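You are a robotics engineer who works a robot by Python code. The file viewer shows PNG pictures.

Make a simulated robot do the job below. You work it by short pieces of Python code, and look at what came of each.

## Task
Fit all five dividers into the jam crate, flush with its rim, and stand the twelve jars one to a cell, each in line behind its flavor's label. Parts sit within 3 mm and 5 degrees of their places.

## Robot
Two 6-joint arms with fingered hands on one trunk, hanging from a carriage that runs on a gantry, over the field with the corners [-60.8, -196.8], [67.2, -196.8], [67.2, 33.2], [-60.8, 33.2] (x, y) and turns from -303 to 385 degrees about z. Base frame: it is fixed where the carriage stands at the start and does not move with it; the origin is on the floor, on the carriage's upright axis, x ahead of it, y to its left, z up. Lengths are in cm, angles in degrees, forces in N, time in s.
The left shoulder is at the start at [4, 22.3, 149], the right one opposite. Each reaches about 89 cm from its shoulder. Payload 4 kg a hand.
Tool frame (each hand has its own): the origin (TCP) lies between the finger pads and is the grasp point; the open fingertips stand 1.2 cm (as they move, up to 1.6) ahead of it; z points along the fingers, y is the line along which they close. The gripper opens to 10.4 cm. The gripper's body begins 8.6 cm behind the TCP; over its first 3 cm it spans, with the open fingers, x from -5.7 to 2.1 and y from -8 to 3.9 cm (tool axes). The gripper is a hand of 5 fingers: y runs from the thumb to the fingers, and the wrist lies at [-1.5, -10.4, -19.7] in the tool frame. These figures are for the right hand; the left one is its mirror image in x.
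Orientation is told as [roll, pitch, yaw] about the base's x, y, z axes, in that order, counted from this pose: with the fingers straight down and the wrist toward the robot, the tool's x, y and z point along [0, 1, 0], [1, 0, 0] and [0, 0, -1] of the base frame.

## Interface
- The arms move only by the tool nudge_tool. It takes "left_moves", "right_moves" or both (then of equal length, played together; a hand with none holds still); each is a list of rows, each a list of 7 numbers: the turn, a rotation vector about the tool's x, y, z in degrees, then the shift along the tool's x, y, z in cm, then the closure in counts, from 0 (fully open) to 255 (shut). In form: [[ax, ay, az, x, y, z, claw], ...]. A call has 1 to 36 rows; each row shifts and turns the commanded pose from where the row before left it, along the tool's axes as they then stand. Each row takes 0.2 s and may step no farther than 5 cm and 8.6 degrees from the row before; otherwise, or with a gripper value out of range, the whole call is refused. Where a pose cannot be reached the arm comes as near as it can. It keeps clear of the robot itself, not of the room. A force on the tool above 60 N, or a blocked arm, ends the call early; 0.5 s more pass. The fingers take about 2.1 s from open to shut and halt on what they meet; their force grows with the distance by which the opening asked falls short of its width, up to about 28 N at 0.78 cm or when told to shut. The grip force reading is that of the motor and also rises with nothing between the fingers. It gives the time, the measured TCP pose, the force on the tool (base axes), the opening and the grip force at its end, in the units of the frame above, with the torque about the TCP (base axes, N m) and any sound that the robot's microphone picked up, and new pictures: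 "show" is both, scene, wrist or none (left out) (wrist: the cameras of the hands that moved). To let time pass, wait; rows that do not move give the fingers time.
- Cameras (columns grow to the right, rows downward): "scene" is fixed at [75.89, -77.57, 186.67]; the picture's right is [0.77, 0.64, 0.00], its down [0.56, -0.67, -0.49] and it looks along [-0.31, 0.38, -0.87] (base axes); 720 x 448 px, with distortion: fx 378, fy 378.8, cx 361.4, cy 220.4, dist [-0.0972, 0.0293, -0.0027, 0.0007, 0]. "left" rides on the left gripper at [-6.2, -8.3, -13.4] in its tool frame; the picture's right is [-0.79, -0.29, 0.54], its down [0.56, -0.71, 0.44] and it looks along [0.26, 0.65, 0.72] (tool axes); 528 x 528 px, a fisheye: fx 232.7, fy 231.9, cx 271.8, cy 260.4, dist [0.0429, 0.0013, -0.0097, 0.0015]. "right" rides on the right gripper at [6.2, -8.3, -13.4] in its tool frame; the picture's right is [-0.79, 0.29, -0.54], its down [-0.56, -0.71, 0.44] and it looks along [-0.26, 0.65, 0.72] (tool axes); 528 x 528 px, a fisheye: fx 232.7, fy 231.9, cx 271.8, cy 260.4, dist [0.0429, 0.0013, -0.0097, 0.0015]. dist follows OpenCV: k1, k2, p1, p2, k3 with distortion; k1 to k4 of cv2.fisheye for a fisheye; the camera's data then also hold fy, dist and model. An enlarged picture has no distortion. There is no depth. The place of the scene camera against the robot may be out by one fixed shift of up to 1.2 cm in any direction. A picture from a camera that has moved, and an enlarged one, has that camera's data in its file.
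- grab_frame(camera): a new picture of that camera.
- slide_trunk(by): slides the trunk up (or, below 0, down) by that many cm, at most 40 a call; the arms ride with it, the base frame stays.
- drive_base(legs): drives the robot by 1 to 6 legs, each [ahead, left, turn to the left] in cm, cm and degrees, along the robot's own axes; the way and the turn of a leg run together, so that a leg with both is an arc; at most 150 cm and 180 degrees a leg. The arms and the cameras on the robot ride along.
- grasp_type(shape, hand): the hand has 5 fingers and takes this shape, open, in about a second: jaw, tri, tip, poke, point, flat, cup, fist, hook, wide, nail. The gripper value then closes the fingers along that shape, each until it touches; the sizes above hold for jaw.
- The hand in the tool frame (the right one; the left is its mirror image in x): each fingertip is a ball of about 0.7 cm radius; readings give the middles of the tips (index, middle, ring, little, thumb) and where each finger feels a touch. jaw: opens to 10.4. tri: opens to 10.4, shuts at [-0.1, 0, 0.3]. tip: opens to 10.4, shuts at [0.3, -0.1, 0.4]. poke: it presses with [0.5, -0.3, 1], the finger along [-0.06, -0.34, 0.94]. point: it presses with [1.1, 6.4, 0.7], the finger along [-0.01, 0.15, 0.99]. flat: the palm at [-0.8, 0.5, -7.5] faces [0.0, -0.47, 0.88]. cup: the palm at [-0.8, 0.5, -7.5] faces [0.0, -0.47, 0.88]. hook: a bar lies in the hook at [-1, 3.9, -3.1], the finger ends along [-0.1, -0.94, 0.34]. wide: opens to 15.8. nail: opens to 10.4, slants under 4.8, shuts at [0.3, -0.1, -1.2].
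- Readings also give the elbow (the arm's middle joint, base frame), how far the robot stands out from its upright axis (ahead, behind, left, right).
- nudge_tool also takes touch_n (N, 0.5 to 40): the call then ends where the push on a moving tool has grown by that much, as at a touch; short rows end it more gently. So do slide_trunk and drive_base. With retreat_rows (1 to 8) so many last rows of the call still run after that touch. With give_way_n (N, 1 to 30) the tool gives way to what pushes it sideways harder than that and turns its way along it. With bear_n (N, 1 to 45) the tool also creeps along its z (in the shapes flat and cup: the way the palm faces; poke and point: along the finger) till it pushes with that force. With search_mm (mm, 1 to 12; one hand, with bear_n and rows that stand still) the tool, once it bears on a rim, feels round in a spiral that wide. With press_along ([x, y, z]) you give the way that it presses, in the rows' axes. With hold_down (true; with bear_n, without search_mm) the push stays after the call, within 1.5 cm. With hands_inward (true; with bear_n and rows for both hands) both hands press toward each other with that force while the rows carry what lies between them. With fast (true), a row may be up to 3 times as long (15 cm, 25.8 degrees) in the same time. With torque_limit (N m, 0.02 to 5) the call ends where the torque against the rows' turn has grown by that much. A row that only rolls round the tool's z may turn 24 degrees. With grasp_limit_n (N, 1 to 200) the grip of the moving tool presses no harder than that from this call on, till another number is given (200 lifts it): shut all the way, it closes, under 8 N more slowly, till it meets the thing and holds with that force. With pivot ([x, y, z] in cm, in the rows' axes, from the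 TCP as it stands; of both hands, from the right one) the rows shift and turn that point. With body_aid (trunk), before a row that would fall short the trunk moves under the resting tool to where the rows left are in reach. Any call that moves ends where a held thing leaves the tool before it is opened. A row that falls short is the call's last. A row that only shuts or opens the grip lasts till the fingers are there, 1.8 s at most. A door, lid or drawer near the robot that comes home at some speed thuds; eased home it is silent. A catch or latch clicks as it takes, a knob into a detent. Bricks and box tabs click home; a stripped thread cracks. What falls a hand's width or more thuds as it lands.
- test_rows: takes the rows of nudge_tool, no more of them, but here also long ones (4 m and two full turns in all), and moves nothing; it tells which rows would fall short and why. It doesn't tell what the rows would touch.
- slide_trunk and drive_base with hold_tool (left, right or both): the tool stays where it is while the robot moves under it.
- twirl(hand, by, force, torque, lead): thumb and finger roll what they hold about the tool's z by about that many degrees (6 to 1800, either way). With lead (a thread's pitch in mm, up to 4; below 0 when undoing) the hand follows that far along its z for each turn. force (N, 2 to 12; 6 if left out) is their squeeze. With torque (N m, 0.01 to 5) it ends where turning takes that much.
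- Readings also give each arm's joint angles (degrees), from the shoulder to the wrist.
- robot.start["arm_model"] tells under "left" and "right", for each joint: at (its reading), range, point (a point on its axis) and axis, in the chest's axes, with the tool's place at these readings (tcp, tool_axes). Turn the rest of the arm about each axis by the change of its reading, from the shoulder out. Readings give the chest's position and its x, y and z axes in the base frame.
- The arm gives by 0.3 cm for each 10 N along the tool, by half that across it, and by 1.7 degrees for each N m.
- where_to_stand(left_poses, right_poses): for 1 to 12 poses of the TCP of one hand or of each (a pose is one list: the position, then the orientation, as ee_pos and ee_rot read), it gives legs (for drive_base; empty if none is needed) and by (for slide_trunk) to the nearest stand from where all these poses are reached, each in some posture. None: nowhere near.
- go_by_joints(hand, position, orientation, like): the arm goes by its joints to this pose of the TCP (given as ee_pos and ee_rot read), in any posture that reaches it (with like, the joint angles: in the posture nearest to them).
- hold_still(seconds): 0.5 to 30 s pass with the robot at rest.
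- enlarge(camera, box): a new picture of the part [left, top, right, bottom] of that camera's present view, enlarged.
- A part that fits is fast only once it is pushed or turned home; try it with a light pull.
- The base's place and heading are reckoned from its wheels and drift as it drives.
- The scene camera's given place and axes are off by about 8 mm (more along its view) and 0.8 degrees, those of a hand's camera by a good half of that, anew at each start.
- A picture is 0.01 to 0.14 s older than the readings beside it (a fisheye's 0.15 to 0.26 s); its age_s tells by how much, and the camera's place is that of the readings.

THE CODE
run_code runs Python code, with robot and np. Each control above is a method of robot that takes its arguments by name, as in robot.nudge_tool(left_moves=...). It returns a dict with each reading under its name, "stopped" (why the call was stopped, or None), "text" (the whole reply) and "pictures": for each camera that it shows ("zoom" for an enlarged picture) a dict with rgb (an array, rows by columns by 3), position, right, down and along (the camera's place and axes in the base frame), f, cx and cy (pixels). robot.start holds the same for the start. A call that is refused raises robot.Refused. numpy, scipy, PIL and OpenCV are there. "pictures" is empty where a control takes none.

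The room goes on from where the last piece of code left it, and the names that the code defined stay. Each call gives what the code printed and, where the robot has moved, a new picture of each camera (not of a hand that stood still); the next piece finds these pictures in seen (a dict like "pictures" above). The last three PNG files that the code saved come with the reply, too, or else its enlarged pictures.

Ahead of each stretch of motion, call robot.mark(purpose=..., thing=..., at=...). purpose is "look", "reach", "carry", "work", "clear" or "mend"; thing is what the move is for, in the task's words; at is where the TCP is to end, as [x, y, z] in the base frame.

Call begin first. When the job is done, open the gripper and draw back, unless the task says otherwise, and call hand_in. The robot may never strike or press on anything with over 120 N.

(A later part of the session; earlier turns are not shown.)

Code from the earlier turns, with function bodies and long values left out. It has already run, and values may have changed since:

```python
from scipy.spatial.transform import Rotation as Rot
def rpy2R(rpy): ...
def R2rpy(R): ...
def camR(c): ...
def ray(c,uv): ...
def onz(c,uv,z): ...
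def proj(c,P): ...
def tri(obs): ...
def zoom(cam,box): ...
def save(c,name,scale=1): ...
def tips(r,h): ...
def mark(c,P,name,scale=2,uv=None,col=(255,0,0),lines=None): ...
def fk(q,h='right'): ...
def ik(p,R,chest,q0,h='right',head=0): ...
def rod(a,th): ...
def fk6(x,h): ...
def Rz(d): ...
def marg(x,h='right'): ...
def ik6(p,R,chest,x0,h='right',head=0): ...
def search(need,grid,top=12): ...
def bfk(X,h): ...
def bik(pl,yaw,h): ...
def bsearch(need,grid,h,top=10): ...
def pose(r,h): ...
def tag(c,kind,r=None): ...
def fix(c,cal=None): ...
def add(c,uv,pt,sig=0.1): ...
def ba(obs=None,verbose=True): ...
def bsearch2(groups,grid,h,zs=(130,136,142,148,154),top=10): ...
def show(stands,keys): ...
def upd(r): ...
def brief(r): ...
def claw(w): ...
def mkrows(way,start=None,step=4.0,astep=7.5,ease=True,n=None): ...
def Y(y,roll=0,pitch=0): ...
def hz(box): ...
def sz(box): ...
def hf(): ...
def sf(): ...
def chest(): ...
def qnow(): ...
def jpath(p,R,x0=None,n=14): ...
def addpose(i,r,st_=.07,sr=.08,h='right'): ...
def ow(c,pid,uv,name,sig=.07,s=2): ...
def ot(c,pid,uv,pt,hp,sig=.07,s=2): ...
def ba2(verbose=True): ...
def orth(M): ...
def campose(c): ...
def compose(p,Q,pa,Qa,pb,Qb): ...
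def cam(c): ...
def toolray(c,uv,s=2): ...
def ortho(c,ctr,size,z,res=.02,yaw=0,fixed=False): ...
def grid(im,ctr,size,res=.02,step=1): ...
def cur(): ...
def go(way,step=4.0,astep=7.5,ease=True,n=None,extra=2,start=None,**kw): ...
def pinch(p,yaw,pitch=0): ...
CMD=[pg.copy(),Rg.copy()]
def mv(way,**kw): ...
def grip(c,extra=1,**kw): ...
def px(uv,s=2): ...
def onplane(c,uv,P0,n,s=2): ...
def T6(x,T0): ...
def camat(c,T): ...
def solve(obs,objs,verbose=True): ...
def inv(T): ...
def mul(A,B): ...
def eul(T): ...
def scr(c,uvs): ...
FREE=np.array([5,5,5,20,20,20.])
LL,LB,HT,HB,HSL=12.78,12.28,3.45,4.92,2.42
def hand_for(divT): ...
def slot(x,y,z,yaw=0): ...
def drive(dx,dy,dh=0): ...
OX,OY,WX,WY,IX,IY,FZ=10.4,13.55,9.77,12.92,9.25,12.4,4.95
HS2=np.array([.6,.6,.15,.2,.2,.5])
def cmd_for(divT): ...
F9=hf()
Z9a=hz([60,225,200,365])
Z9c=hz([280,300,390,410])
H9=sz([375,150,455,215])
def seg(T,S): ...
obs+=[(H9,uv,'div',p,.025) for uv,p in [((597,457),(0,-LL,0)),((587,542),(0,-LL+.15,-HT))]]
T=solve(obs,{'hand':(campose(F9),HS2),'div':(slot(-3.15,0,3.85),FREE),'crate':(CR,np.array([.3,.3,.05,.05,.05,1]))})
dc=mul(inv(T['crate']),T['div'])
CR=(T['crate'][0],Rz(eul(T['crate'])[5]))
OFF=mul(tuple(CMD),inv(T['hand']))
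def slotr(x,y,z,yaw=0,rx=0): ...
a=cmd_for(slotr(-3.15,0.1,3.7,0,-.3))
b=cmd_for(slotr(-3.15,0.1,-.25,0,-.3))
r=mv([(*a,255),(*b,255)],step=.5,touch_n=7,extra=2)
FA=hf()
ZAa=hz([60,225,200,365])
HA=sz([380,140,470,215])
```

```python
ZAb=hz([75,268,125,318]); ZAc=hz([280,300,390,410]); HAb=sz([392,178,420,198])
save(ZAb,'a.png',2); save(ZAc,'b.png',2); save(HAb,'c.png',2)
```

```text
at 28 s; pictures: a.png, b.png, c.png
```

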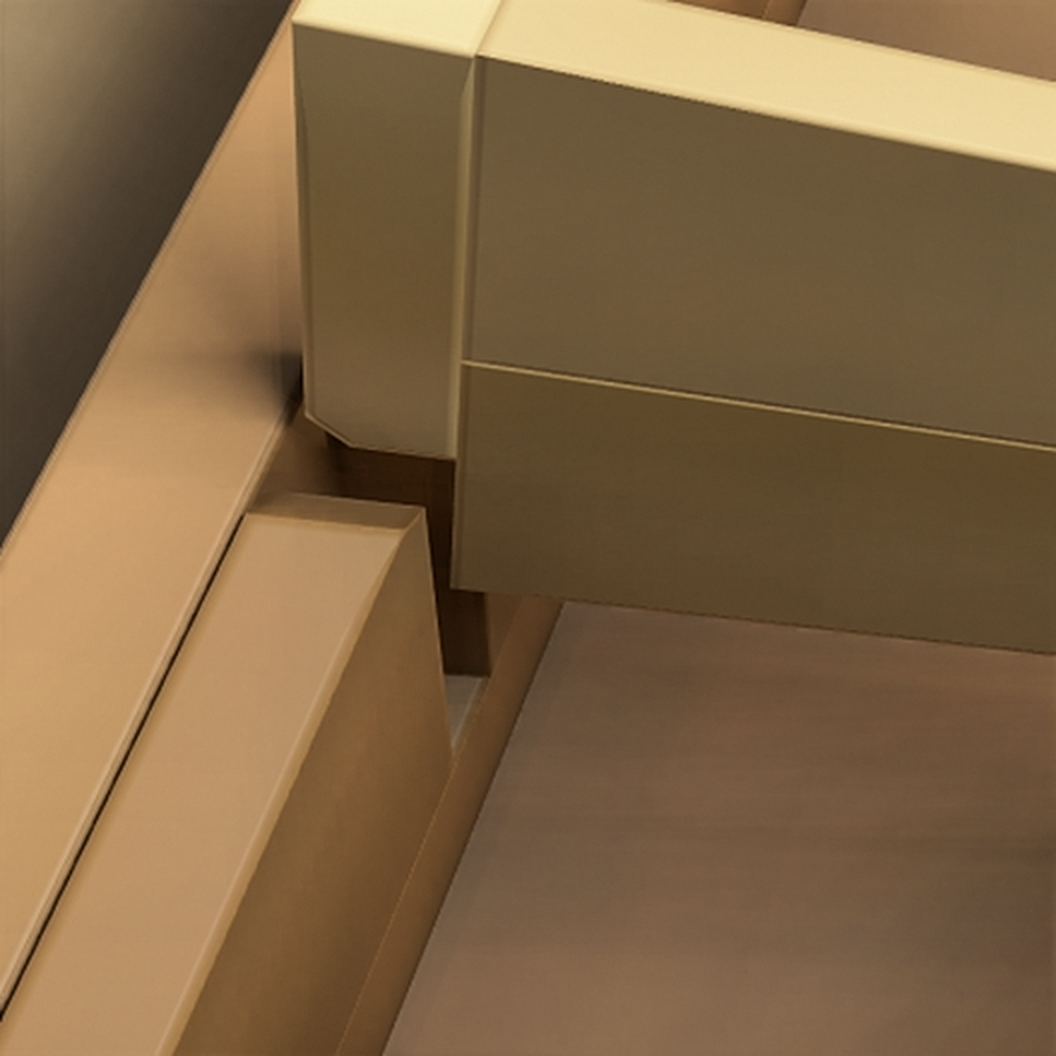

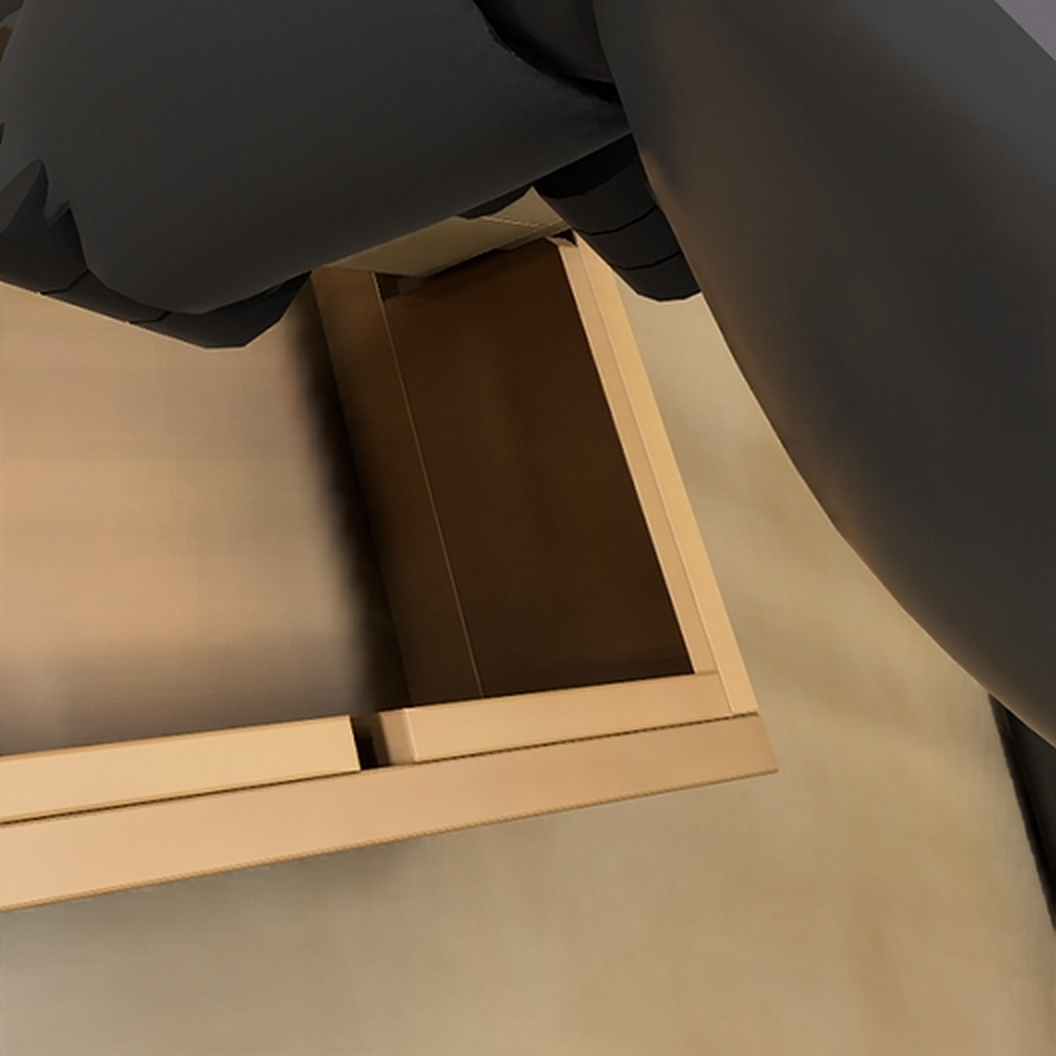

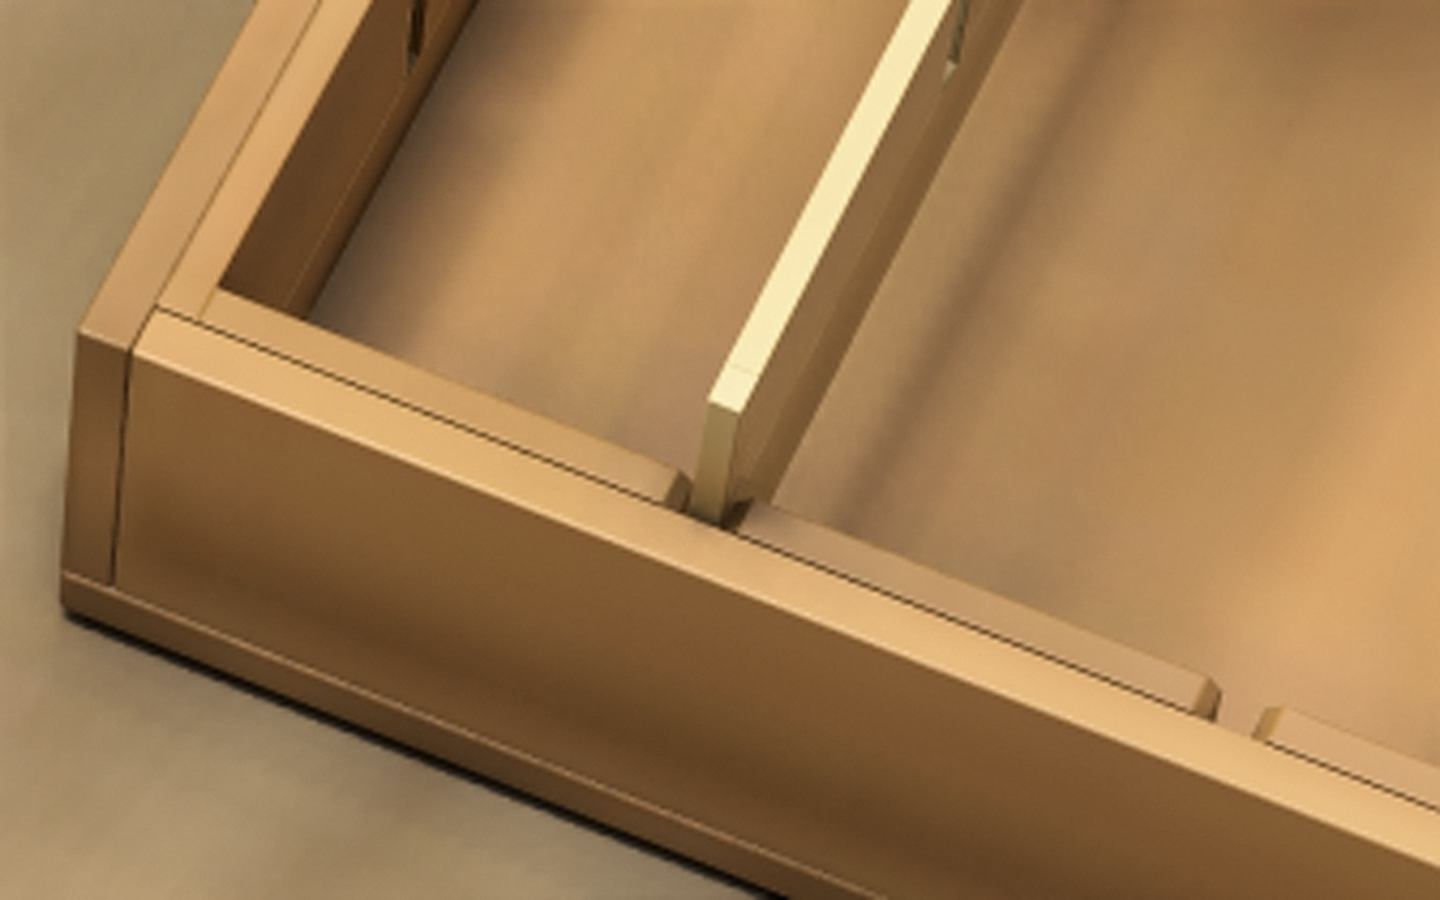

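```python
obs=[(ZAb,uv,'crate',p,.03) for uv,p in [((245,514),(-3.59,WY,0)),((404,530),(-3.59,IY,0)),((280,491),(-3.42,WY,-.17)),((424,508),(-3.42,IY,-.17)),((489,677),(-2.88,IY,-HT)),((453,755),(-3.42,IY,-HT))]]
obs+=[(ZAa,uv,'crate',p,.06) for uv,p in [((652,24),(IX,IY,-FZ)),((567,66),(3.15,12.66,0))][:1]]
obs+=[(ZAc,uv,'crate',p,.07) for uv,p in [((778,771),(-OX,-OY,0)),((695,673),(-IX,-IY,0)),((729,714),(-WX,-WY,0))]]
obs+=[(HAb,uv,'crate',p,.015) for uv,p in [((78,329),(-OX,-OY,0)),((218,287),(-IX,-IY,0)),((158,307),(-WX,-WY,0)),((701,521),(-3.15,-WY,0)),((1232,727),(3.15,-WY,0))]]
obs+=[(HA,uv,'crate',p,.025) for uv,p in [((952,817),(OX,-OY,0)),((1279,76),(OX,OY,0))]]
obs+=[(ZAb,uv,'div',p,.03) for uv,p in [((293,22),(-.2,LL,0)),((478,55),(-.2,LB,0)),((463,363),(-.2,LB,-HSL)),((455,459),(-.2,LB,-HT)),((454,588),(-.2,LB,-HB))]]+[(ZAa,(967,495),'div',(-.2,6.3,-HSL),.06),(ZAc,(421,277),'div',(-.2,-LB,-HB),.07)]
obs+=[(HAb,uv,'div',p,.015) for uv,p in [((724,406),(0,-LL,0))]]
T=solve(obs,{'hand':(campose(FA),HS2),'div':(slot(-3.15,0,2.8),FREE),'crate':(CR,np.array([.3,.3,.05,.05,.05,1]))})
dc=mul(inv(T['crate']),T['div']); print('div in crate',eul(dc),'tabs',dc[0]+dc[1]@[0,LL,-HT],dc[0]+dc[1]@[0,-LL,-HT],'low',dc[0]+dc[1]@[0,LB,-HB],dc[0]+dc[1]@[0,-LB,-HB])
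```

```text
res cm [0.01 0.   0.04 0.01 0.06 0.04 0.03 0.05 0.02 0.03 0.04 0.02 0.03 0.01 0.04 0.01 0.04 0.01 0.01 0.04 0.   0.02 0.02 0.03 0.09]
hand [40.65 -6.35 88.48] [  0.74  -6.62 -11.09]
div [40.93 -7.19 89.32] [ 2.66  1.   13.2 ]
crate [43.89 -6.37 86.28] [ 0.01  0.   13.28]
div in crate [-3.07 -0.12  3.04  2.65  1.   -0.08] tabs [-3.11 12.81  0.19] [ -3.16 -12.72  -1.  ] low [-3.13 12.38 -1.31] [ -3.19 -12.16  -2.44]
at 28 s; pictures: none, as the robot has not moved
```

```python
CR=(T['crate'][0],Rz(eul(T['crate'])[5])); HD=mul(inv(T['hand']),T['div']); print(CMD[0]); OFF=mul(tuple(CMD),inv(T['hand']))
a=cmd_for(slotr(-3.15,-.04,2.8,0,0.2)); b=cmd_for(slotr(-3.15,-.04,1.9,0,0))
r=mv([(*a,255),(*b,255)],step=.3,astep=.8,touch_n=4,extra=2); print(r.get('right_mean force'))
FA=hf(); ZAa=hz([60,225,200,365]); HA=sz([380,140,470,215])
save(ZAa,'a.png',2); save(HA,'c.png',2)
```

```text
[40.53 -6.34 88.49]
t 30.1 stop: stopped in row 7 (right hand): the force on the tool changed by as much as was asked; the commanded pose now lies on the row's line, as far along as the tool got | pos [40.43, -6.39, 88.17] rot [-1.3, -8.4, -10.8] F [0.8, -2.0, 1.3] T [0.01, 0.01, -0.02] w 0.01 gf 8.7 q [-7.4, -9.0, 0.0, 82.8, -27.4, -32.1, 23.3] chest [-5.09, 16.73, 149.03] {'right_touch': [[0.37, 0.15, 0.43], None, None, None, [0.23, -0.19, 0.31]]}
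None
at 30 s; pictures: scene, a.png, c.png
```

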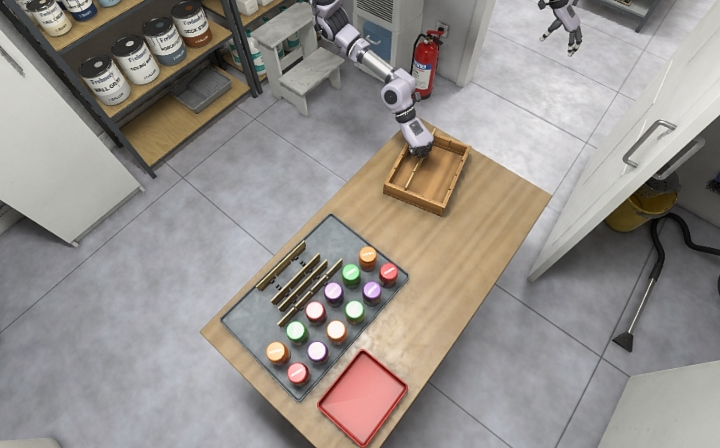

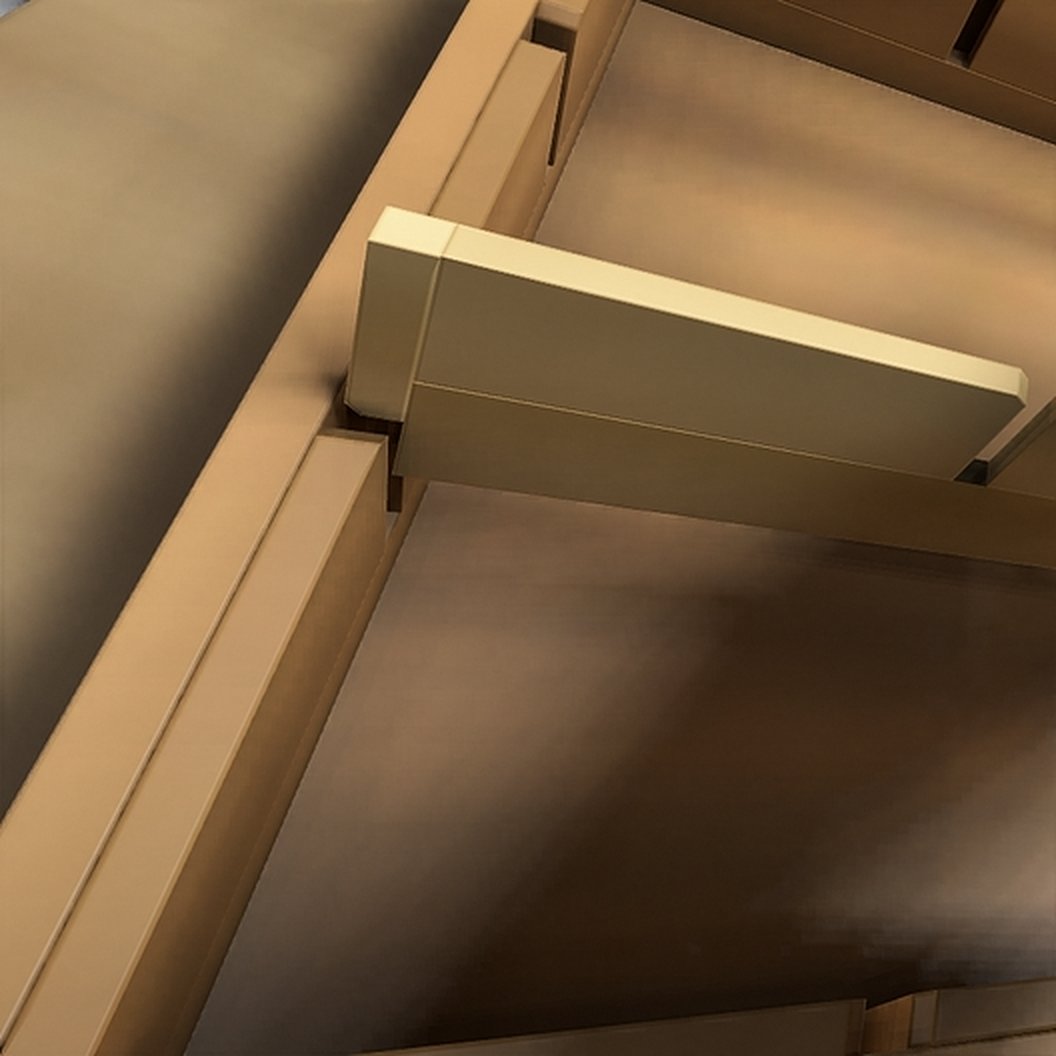

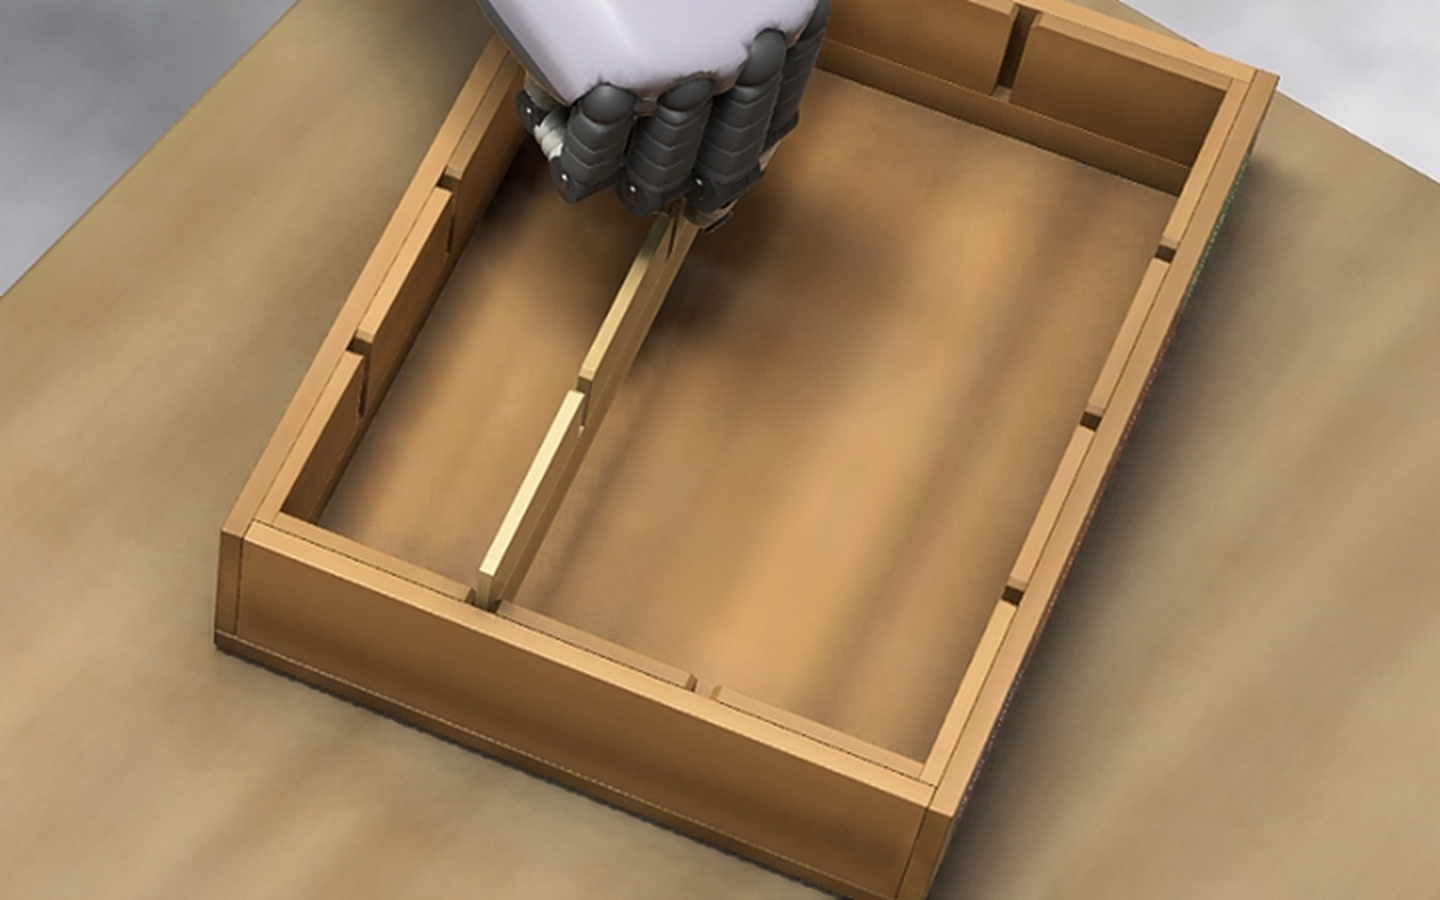

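```python
ZAb=hz([75,262,125,312]); ZAc=hz([280,300,390,410]); HAb=sz([392,178,420,198])
save(ZAb,'a.png',2); save(ZAc,'b.png',2); save(HAb,'c.png',2); print(CMD[0],R2rpy(CMD[1]),a[0],R2rpy(a[1]),b[0],R2rpy(b[1]))
```

```text
[40.49 -6.41 88.14] [ -1.26  -8.49 -10.81] [40.46 -6.32 88.21] [ -1.23  -8.44 -10.73] [40.46 -6.32 87.31] [ -1.42  -8.52 -10.71]
at 30 s; pictures: a.png, b.png, c.png
```

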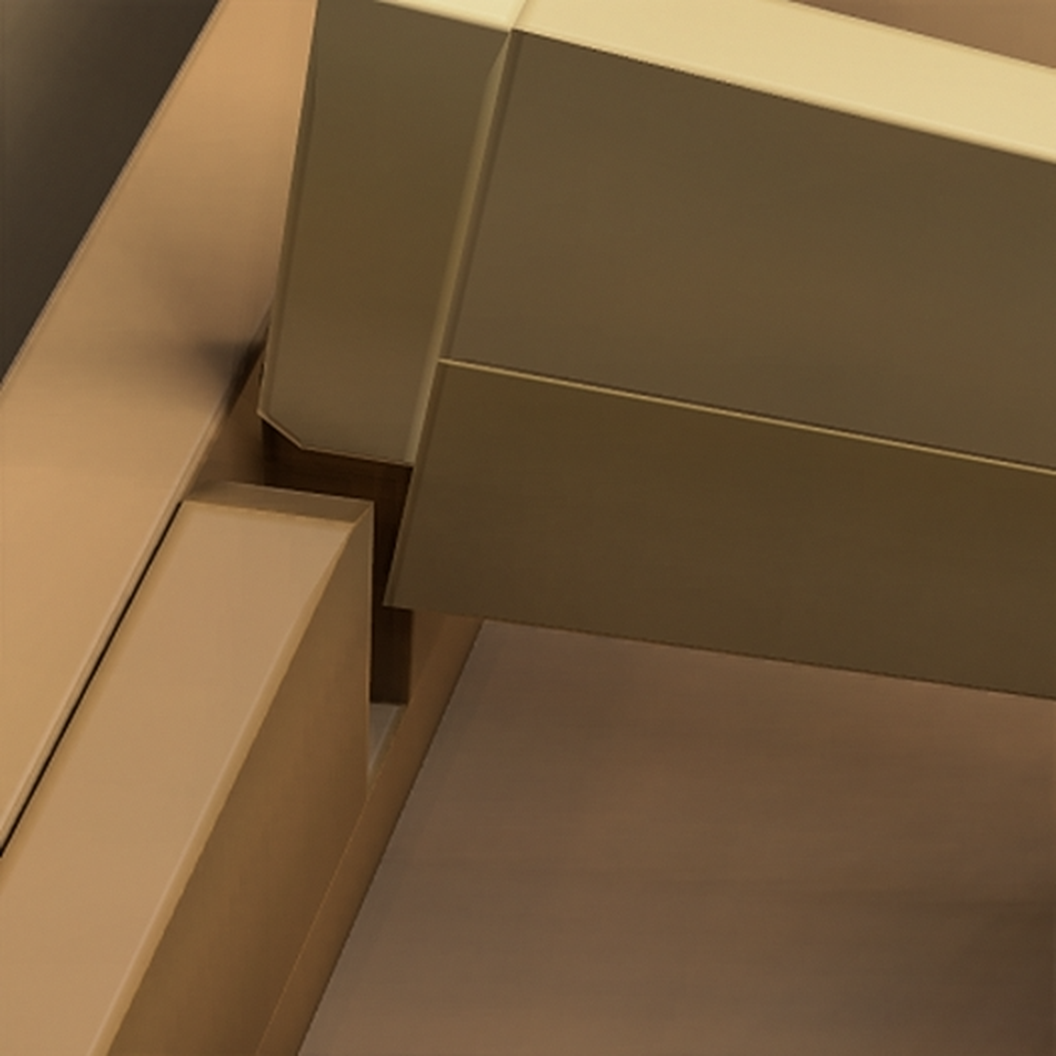

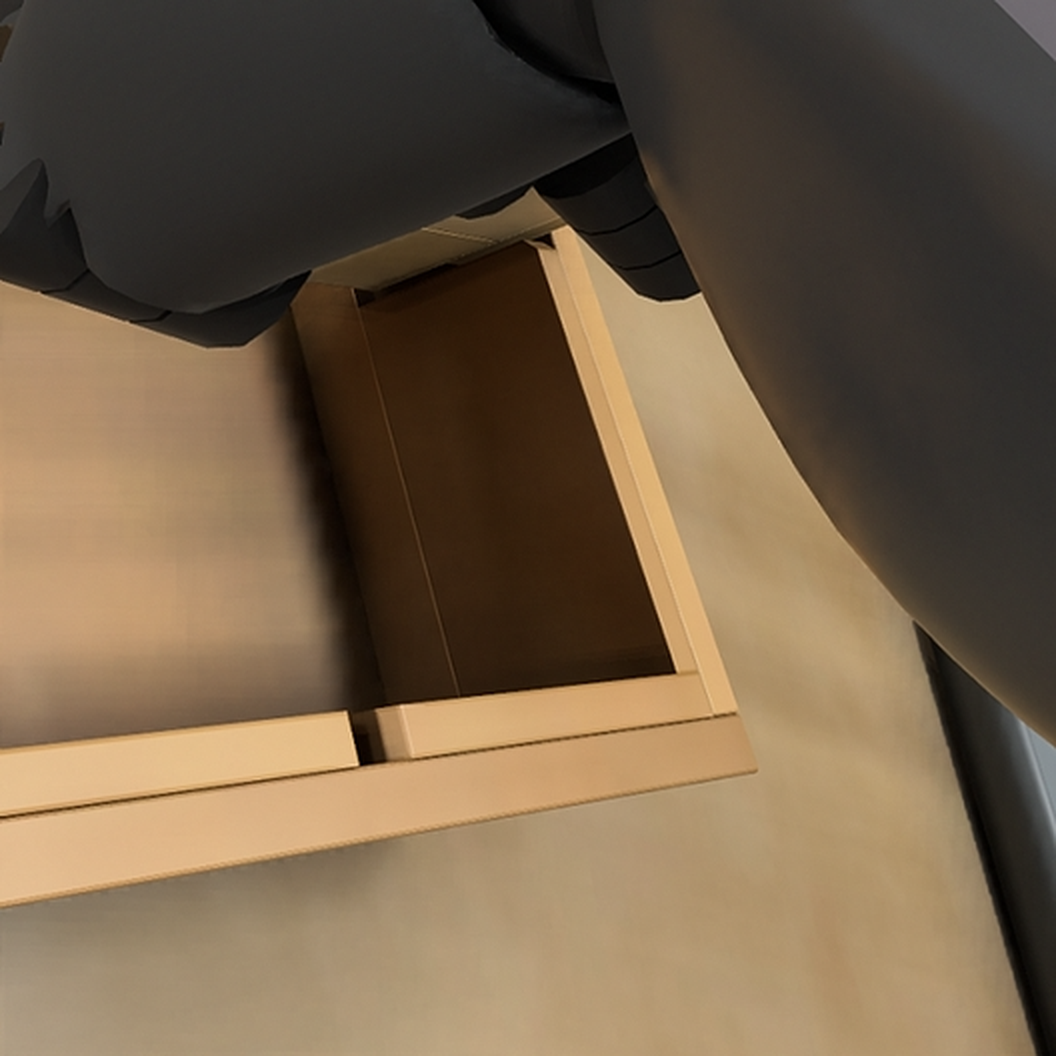

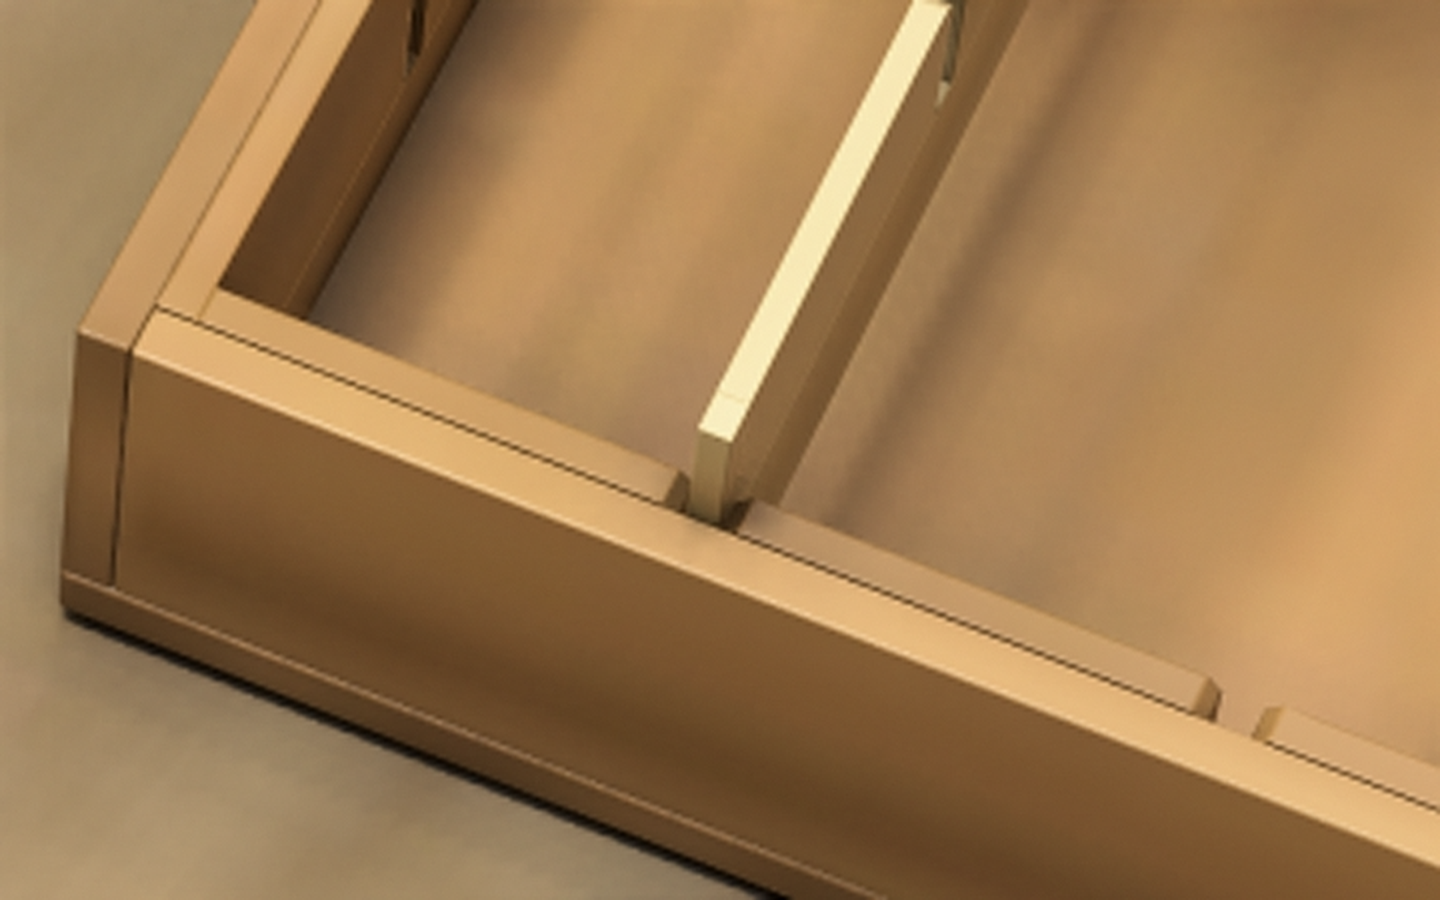

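```python
SCR=[(HAb,uv,'crate',p,.015) for uv,p in [((78,329),(-OX,-OY,0)),((218,287),(-IX,-IY,0)),((158,307),(-WX,-WY,0)),((701,521),(-3.15,-WY,0)),((1232,727),(3.15,-WY,0))]]+[(HA,uv,'crate',p,.025) for uv,p in [((952,817),(OX,-OY,0)),((1279,76),(OX,OY,0))]]
obs=[(ZAb,uv,'crate',p,.03) for uv,p in [((182,502),(-3.59,WY,0)),((354,520),(-3.59,IY,0)),((216,480),(-3.42,WY,-.17)),((373,501),(-3.42,IY,-.17)),((408,705),(-2.88,IY,-HT)),((368,785),(-3.42,IY,-HT))]]
obs+=[(ZAa,(638,1),'crate',(IX,IY,-FZ),.06)]+SCR
obs+=[(ZAc,uv,'crate',p,.07) for uv,p in [((758,771),(-OX,-OY,0)),((676,673),(-IX,-IY,0)),((711,714),(-WX,-WY,0))]]
obs+=[(ZAb,uv,'div',p,.03) for uv,p in [((514,29),(-.2,LB,0)),((441,360),(-.2,LB,-HSL)),((414,465),(-.2,LB,-HT)),((386,605),(-.2,LB,-HB))]]+[(ZAa,(970,484),'div',(-.2,6.3,-HSL),.06),(ZAa,(368,239),'div',(-.2,LL,0),.06),(ZAc,(371,291),'div',(-.2,-LB,-HB),.07)]
obs+=[(HAb,(715,435),'div',(0,-LL,0),.015)]
T=solve(obs,{'hand':(campose(FA),HS2),'div':(slot(-3.15,0,2.8),FREE),'crate':(CR,np.array([.3,.3,.05,.05,.05,1]))})
def rep(T,L1=LL,L2=LB):
    dc=mul(inv(T['crate']),T['div']); print('div in crate',eul(dc),'tabs',dc[0]+dc[1]@[0,L1,-HT],dc[0]+dc[1]@[0,-L1,-HT],'low',dc[0]+dc[1]@[0,L2,-HB],dc[0]+dc[1]@[0,-L2,-HB]); return dc
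dc=rep(T)
```

```text
res cm [0.02 0.01 0.03 0.01 0.06 0.04 0.   0.04 0.02 0.03 0.01 0.04 0.01 0.04 0.04 0.   0.02 0.01 0.03 0.   0.02 0.03 0.03 0.04 0.06]
hand [40.58 -6.41 88.19] [ -1.11  -8.61 -10.78]
div [40.9  -7.27 88.98] [ 3.76  0.38 13.25]
crate [43.89 -6.37 86.28] [ 0.   -0.   13.27]
div in crate [-3.12 -0.19  2.71  3.76  0.39 -0.02] tabs [-3.13 12.79  0.1 ] [ -3.15 -12.72  -1.57] low [-3.14 12.39 -1.4 ] [ -3.16 -12.12  -3.01]
at 30 s; pictures: none, as the robot has not moved
```

```python
CR=(T['crate'][0],Rz(eul(T['crate'])[5])); HD=mul(inv(T['hand']),T['div']); OFF=mul(tuple(CMD),inv(T['hand']))
robot.mark(purpose='mend',thing='long divider',at=[40.5,-6.3,87.6])
def bylow(ylow,z,rx,x=-3.15):  # place so that the bottom edge's middle is at ylow
    return slotr(x,ylow-HB*np.sin(np.radians(rx)),z,0,rx)
w=[cmd_for(bylow(.05,2.8,3.4,-3.16)),cmd_for(bylow(.02,3.12,1.7,-3.16)),cmd_for(bylow(.02,2.8,0,-3.16))]
r=mv([(*a,255) for a in w],step=.25,astep=.7,ease=False,touch_n=5,extra=2); print(r.get('right_mean force'))
FA=hf(); ZAa=hz([60,225,200,365]); ZAc=hz([280,300,390,410]); HAb=sz([392,178,420,198])
save(ZAa,'a.png',2); save(ZAc,'b.png',2); save(HAb,'c.png',2)
```

```text
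t 31.9 stop: None | pos [40.54, -6.26, 88.16] rot [-4.8, -10.4, -10.3] F [-0.5, -5.2, 2.7] T [-0.04, -0.01, -0.02] w 0.01 gf 9.3 q [-7.8, -10.1, 0.0, 80.5, -37.1, -29.2, 29.1] chest [-5.17, 16.84, 148.92] {'right_touch': [[0.36, 0.04, 0.43], None, None, None, [0.2, -0.26, 0.25]]}
[0.29, -4.77, 1.3]
at 32 s; pictures: scene, right, a.png, b.png, c.png
```

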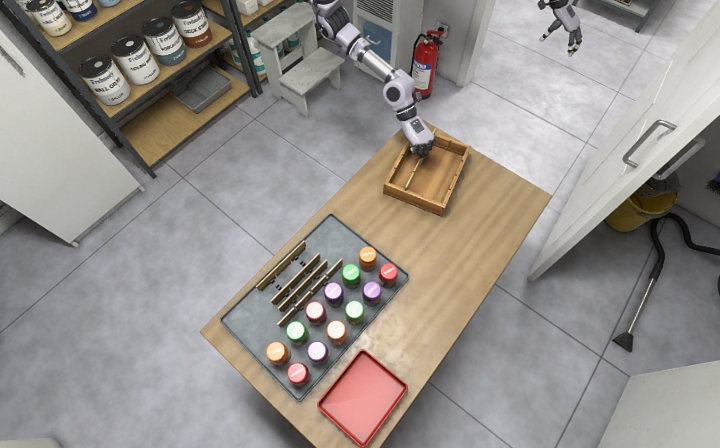

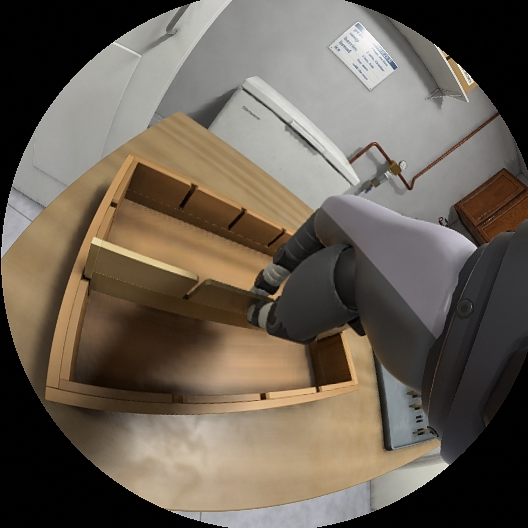

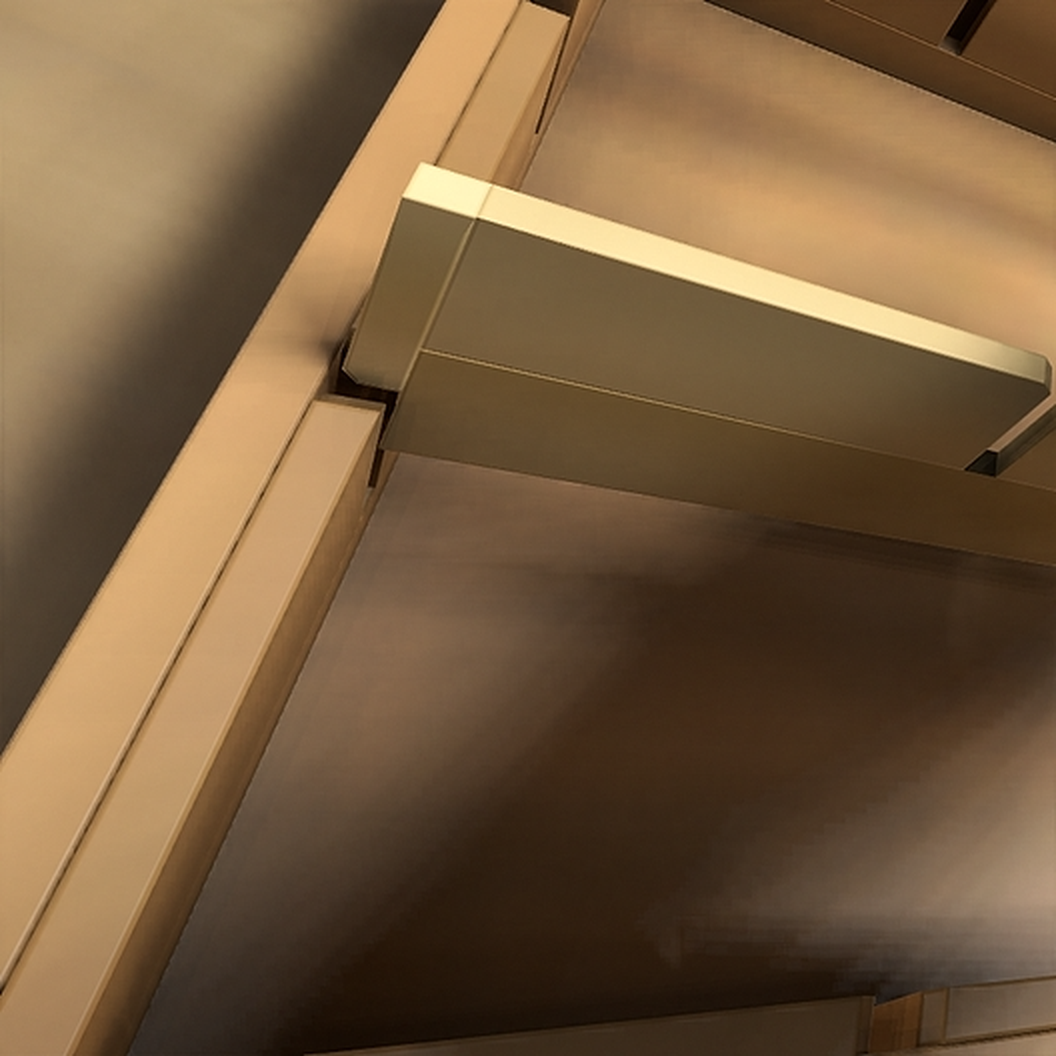

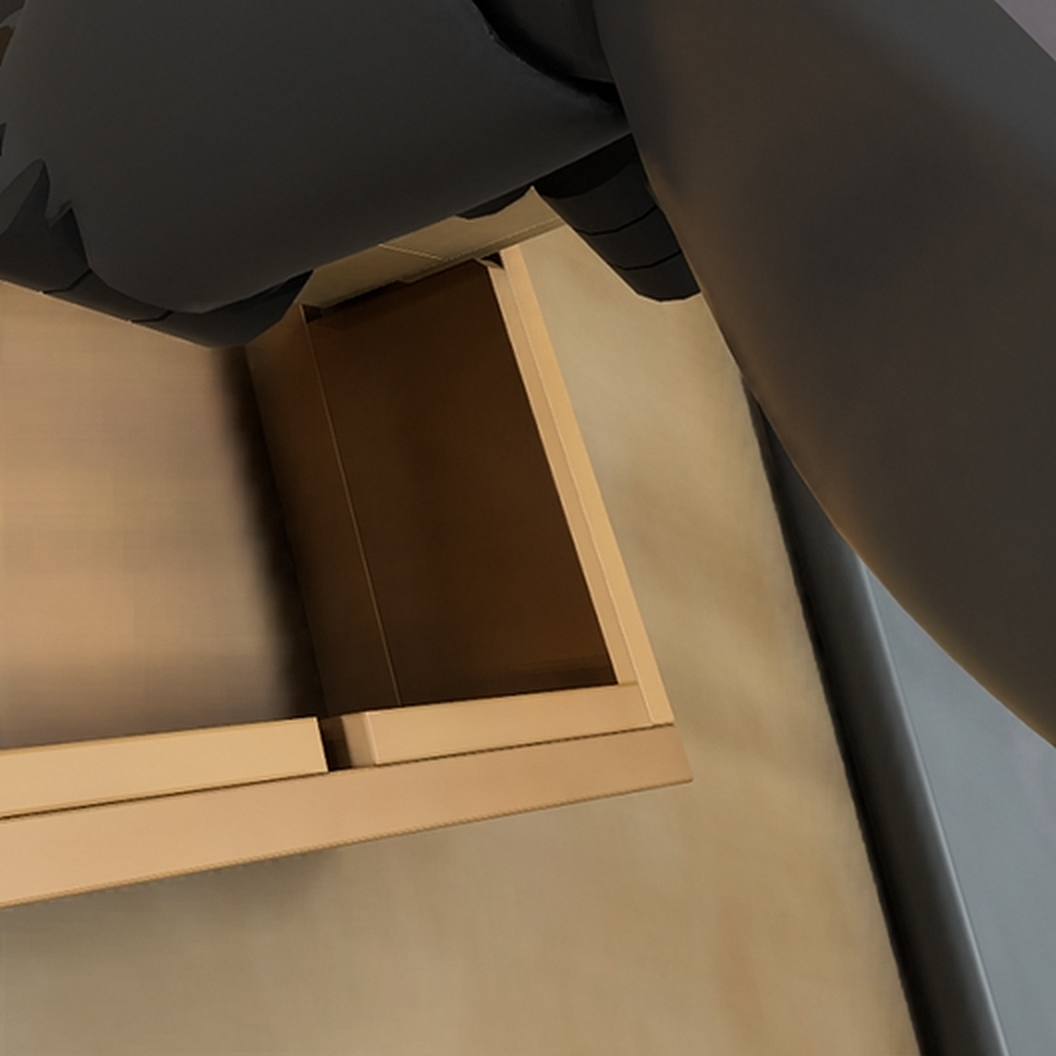

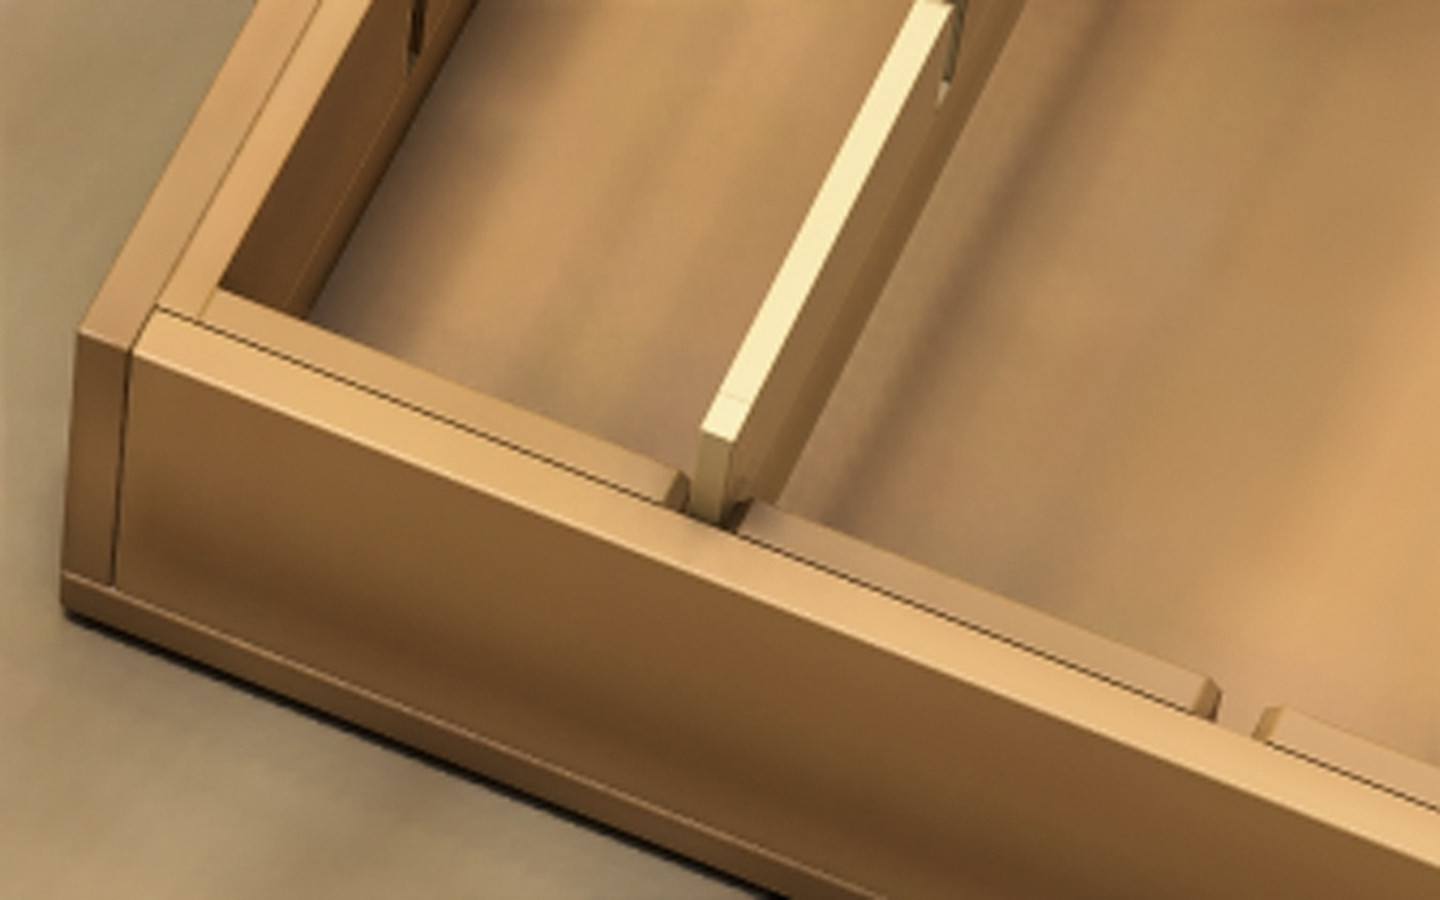

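```python
def rel(T,d=(0,0,0),rot=(0,0,0),piv=None):
    """shift/turn a hand pose in the crate's axes about the pinch"""
    A=CR[1]; dR=A@Rot.from_euler('xyz',rot,degrees=True).as_matrix()@A.T; c=T[0]+T[1]@np.array([.28,-.12,.35]) if piv is None else piv
    return c+dR@(T[0]-c)+A@np.array(d,float),dR@T[1]
a=rel(CMD,(0,0,.55)); b=rel(a,(-.06,-.17,0),(0,0,.7))
r=mv([(*a,255),(*b,255)],step=.2,astep=.5,ease=False,extra=3); print(r.get('right_mean force'))
FA=hf(); ZAb=hz([72,250,132,310]); ZAc=hz([280,300,390,410]); HAb=sz([392,178,420,198])
save(ZAb,'a.png',2); save(ZAc,'b.png',2); save(HAb,'c.png',2)
```

```text
t 33.6 stop: None | pos [40.42, -6.28, 88.64] rot [-4.7, -10.4, -9.7] F [0.1, 0.3, -0.3] T [0.02, 0.02, -0.01] w 0.01 gf 9.0 q [-8.2, -10.0, 0.0, 82.2, -34.8, -30.1, 26.4] chest [-5.18, 16.89, 148.92] {'right_touch': [[0.49, 0.12, 0.44], None, None, None, [0.26, -0.21, 0.26]]}
[-0.07, -0.14, -0.35]
at 34 s; pictures: scene, right, a.png, b.png, c.png
```

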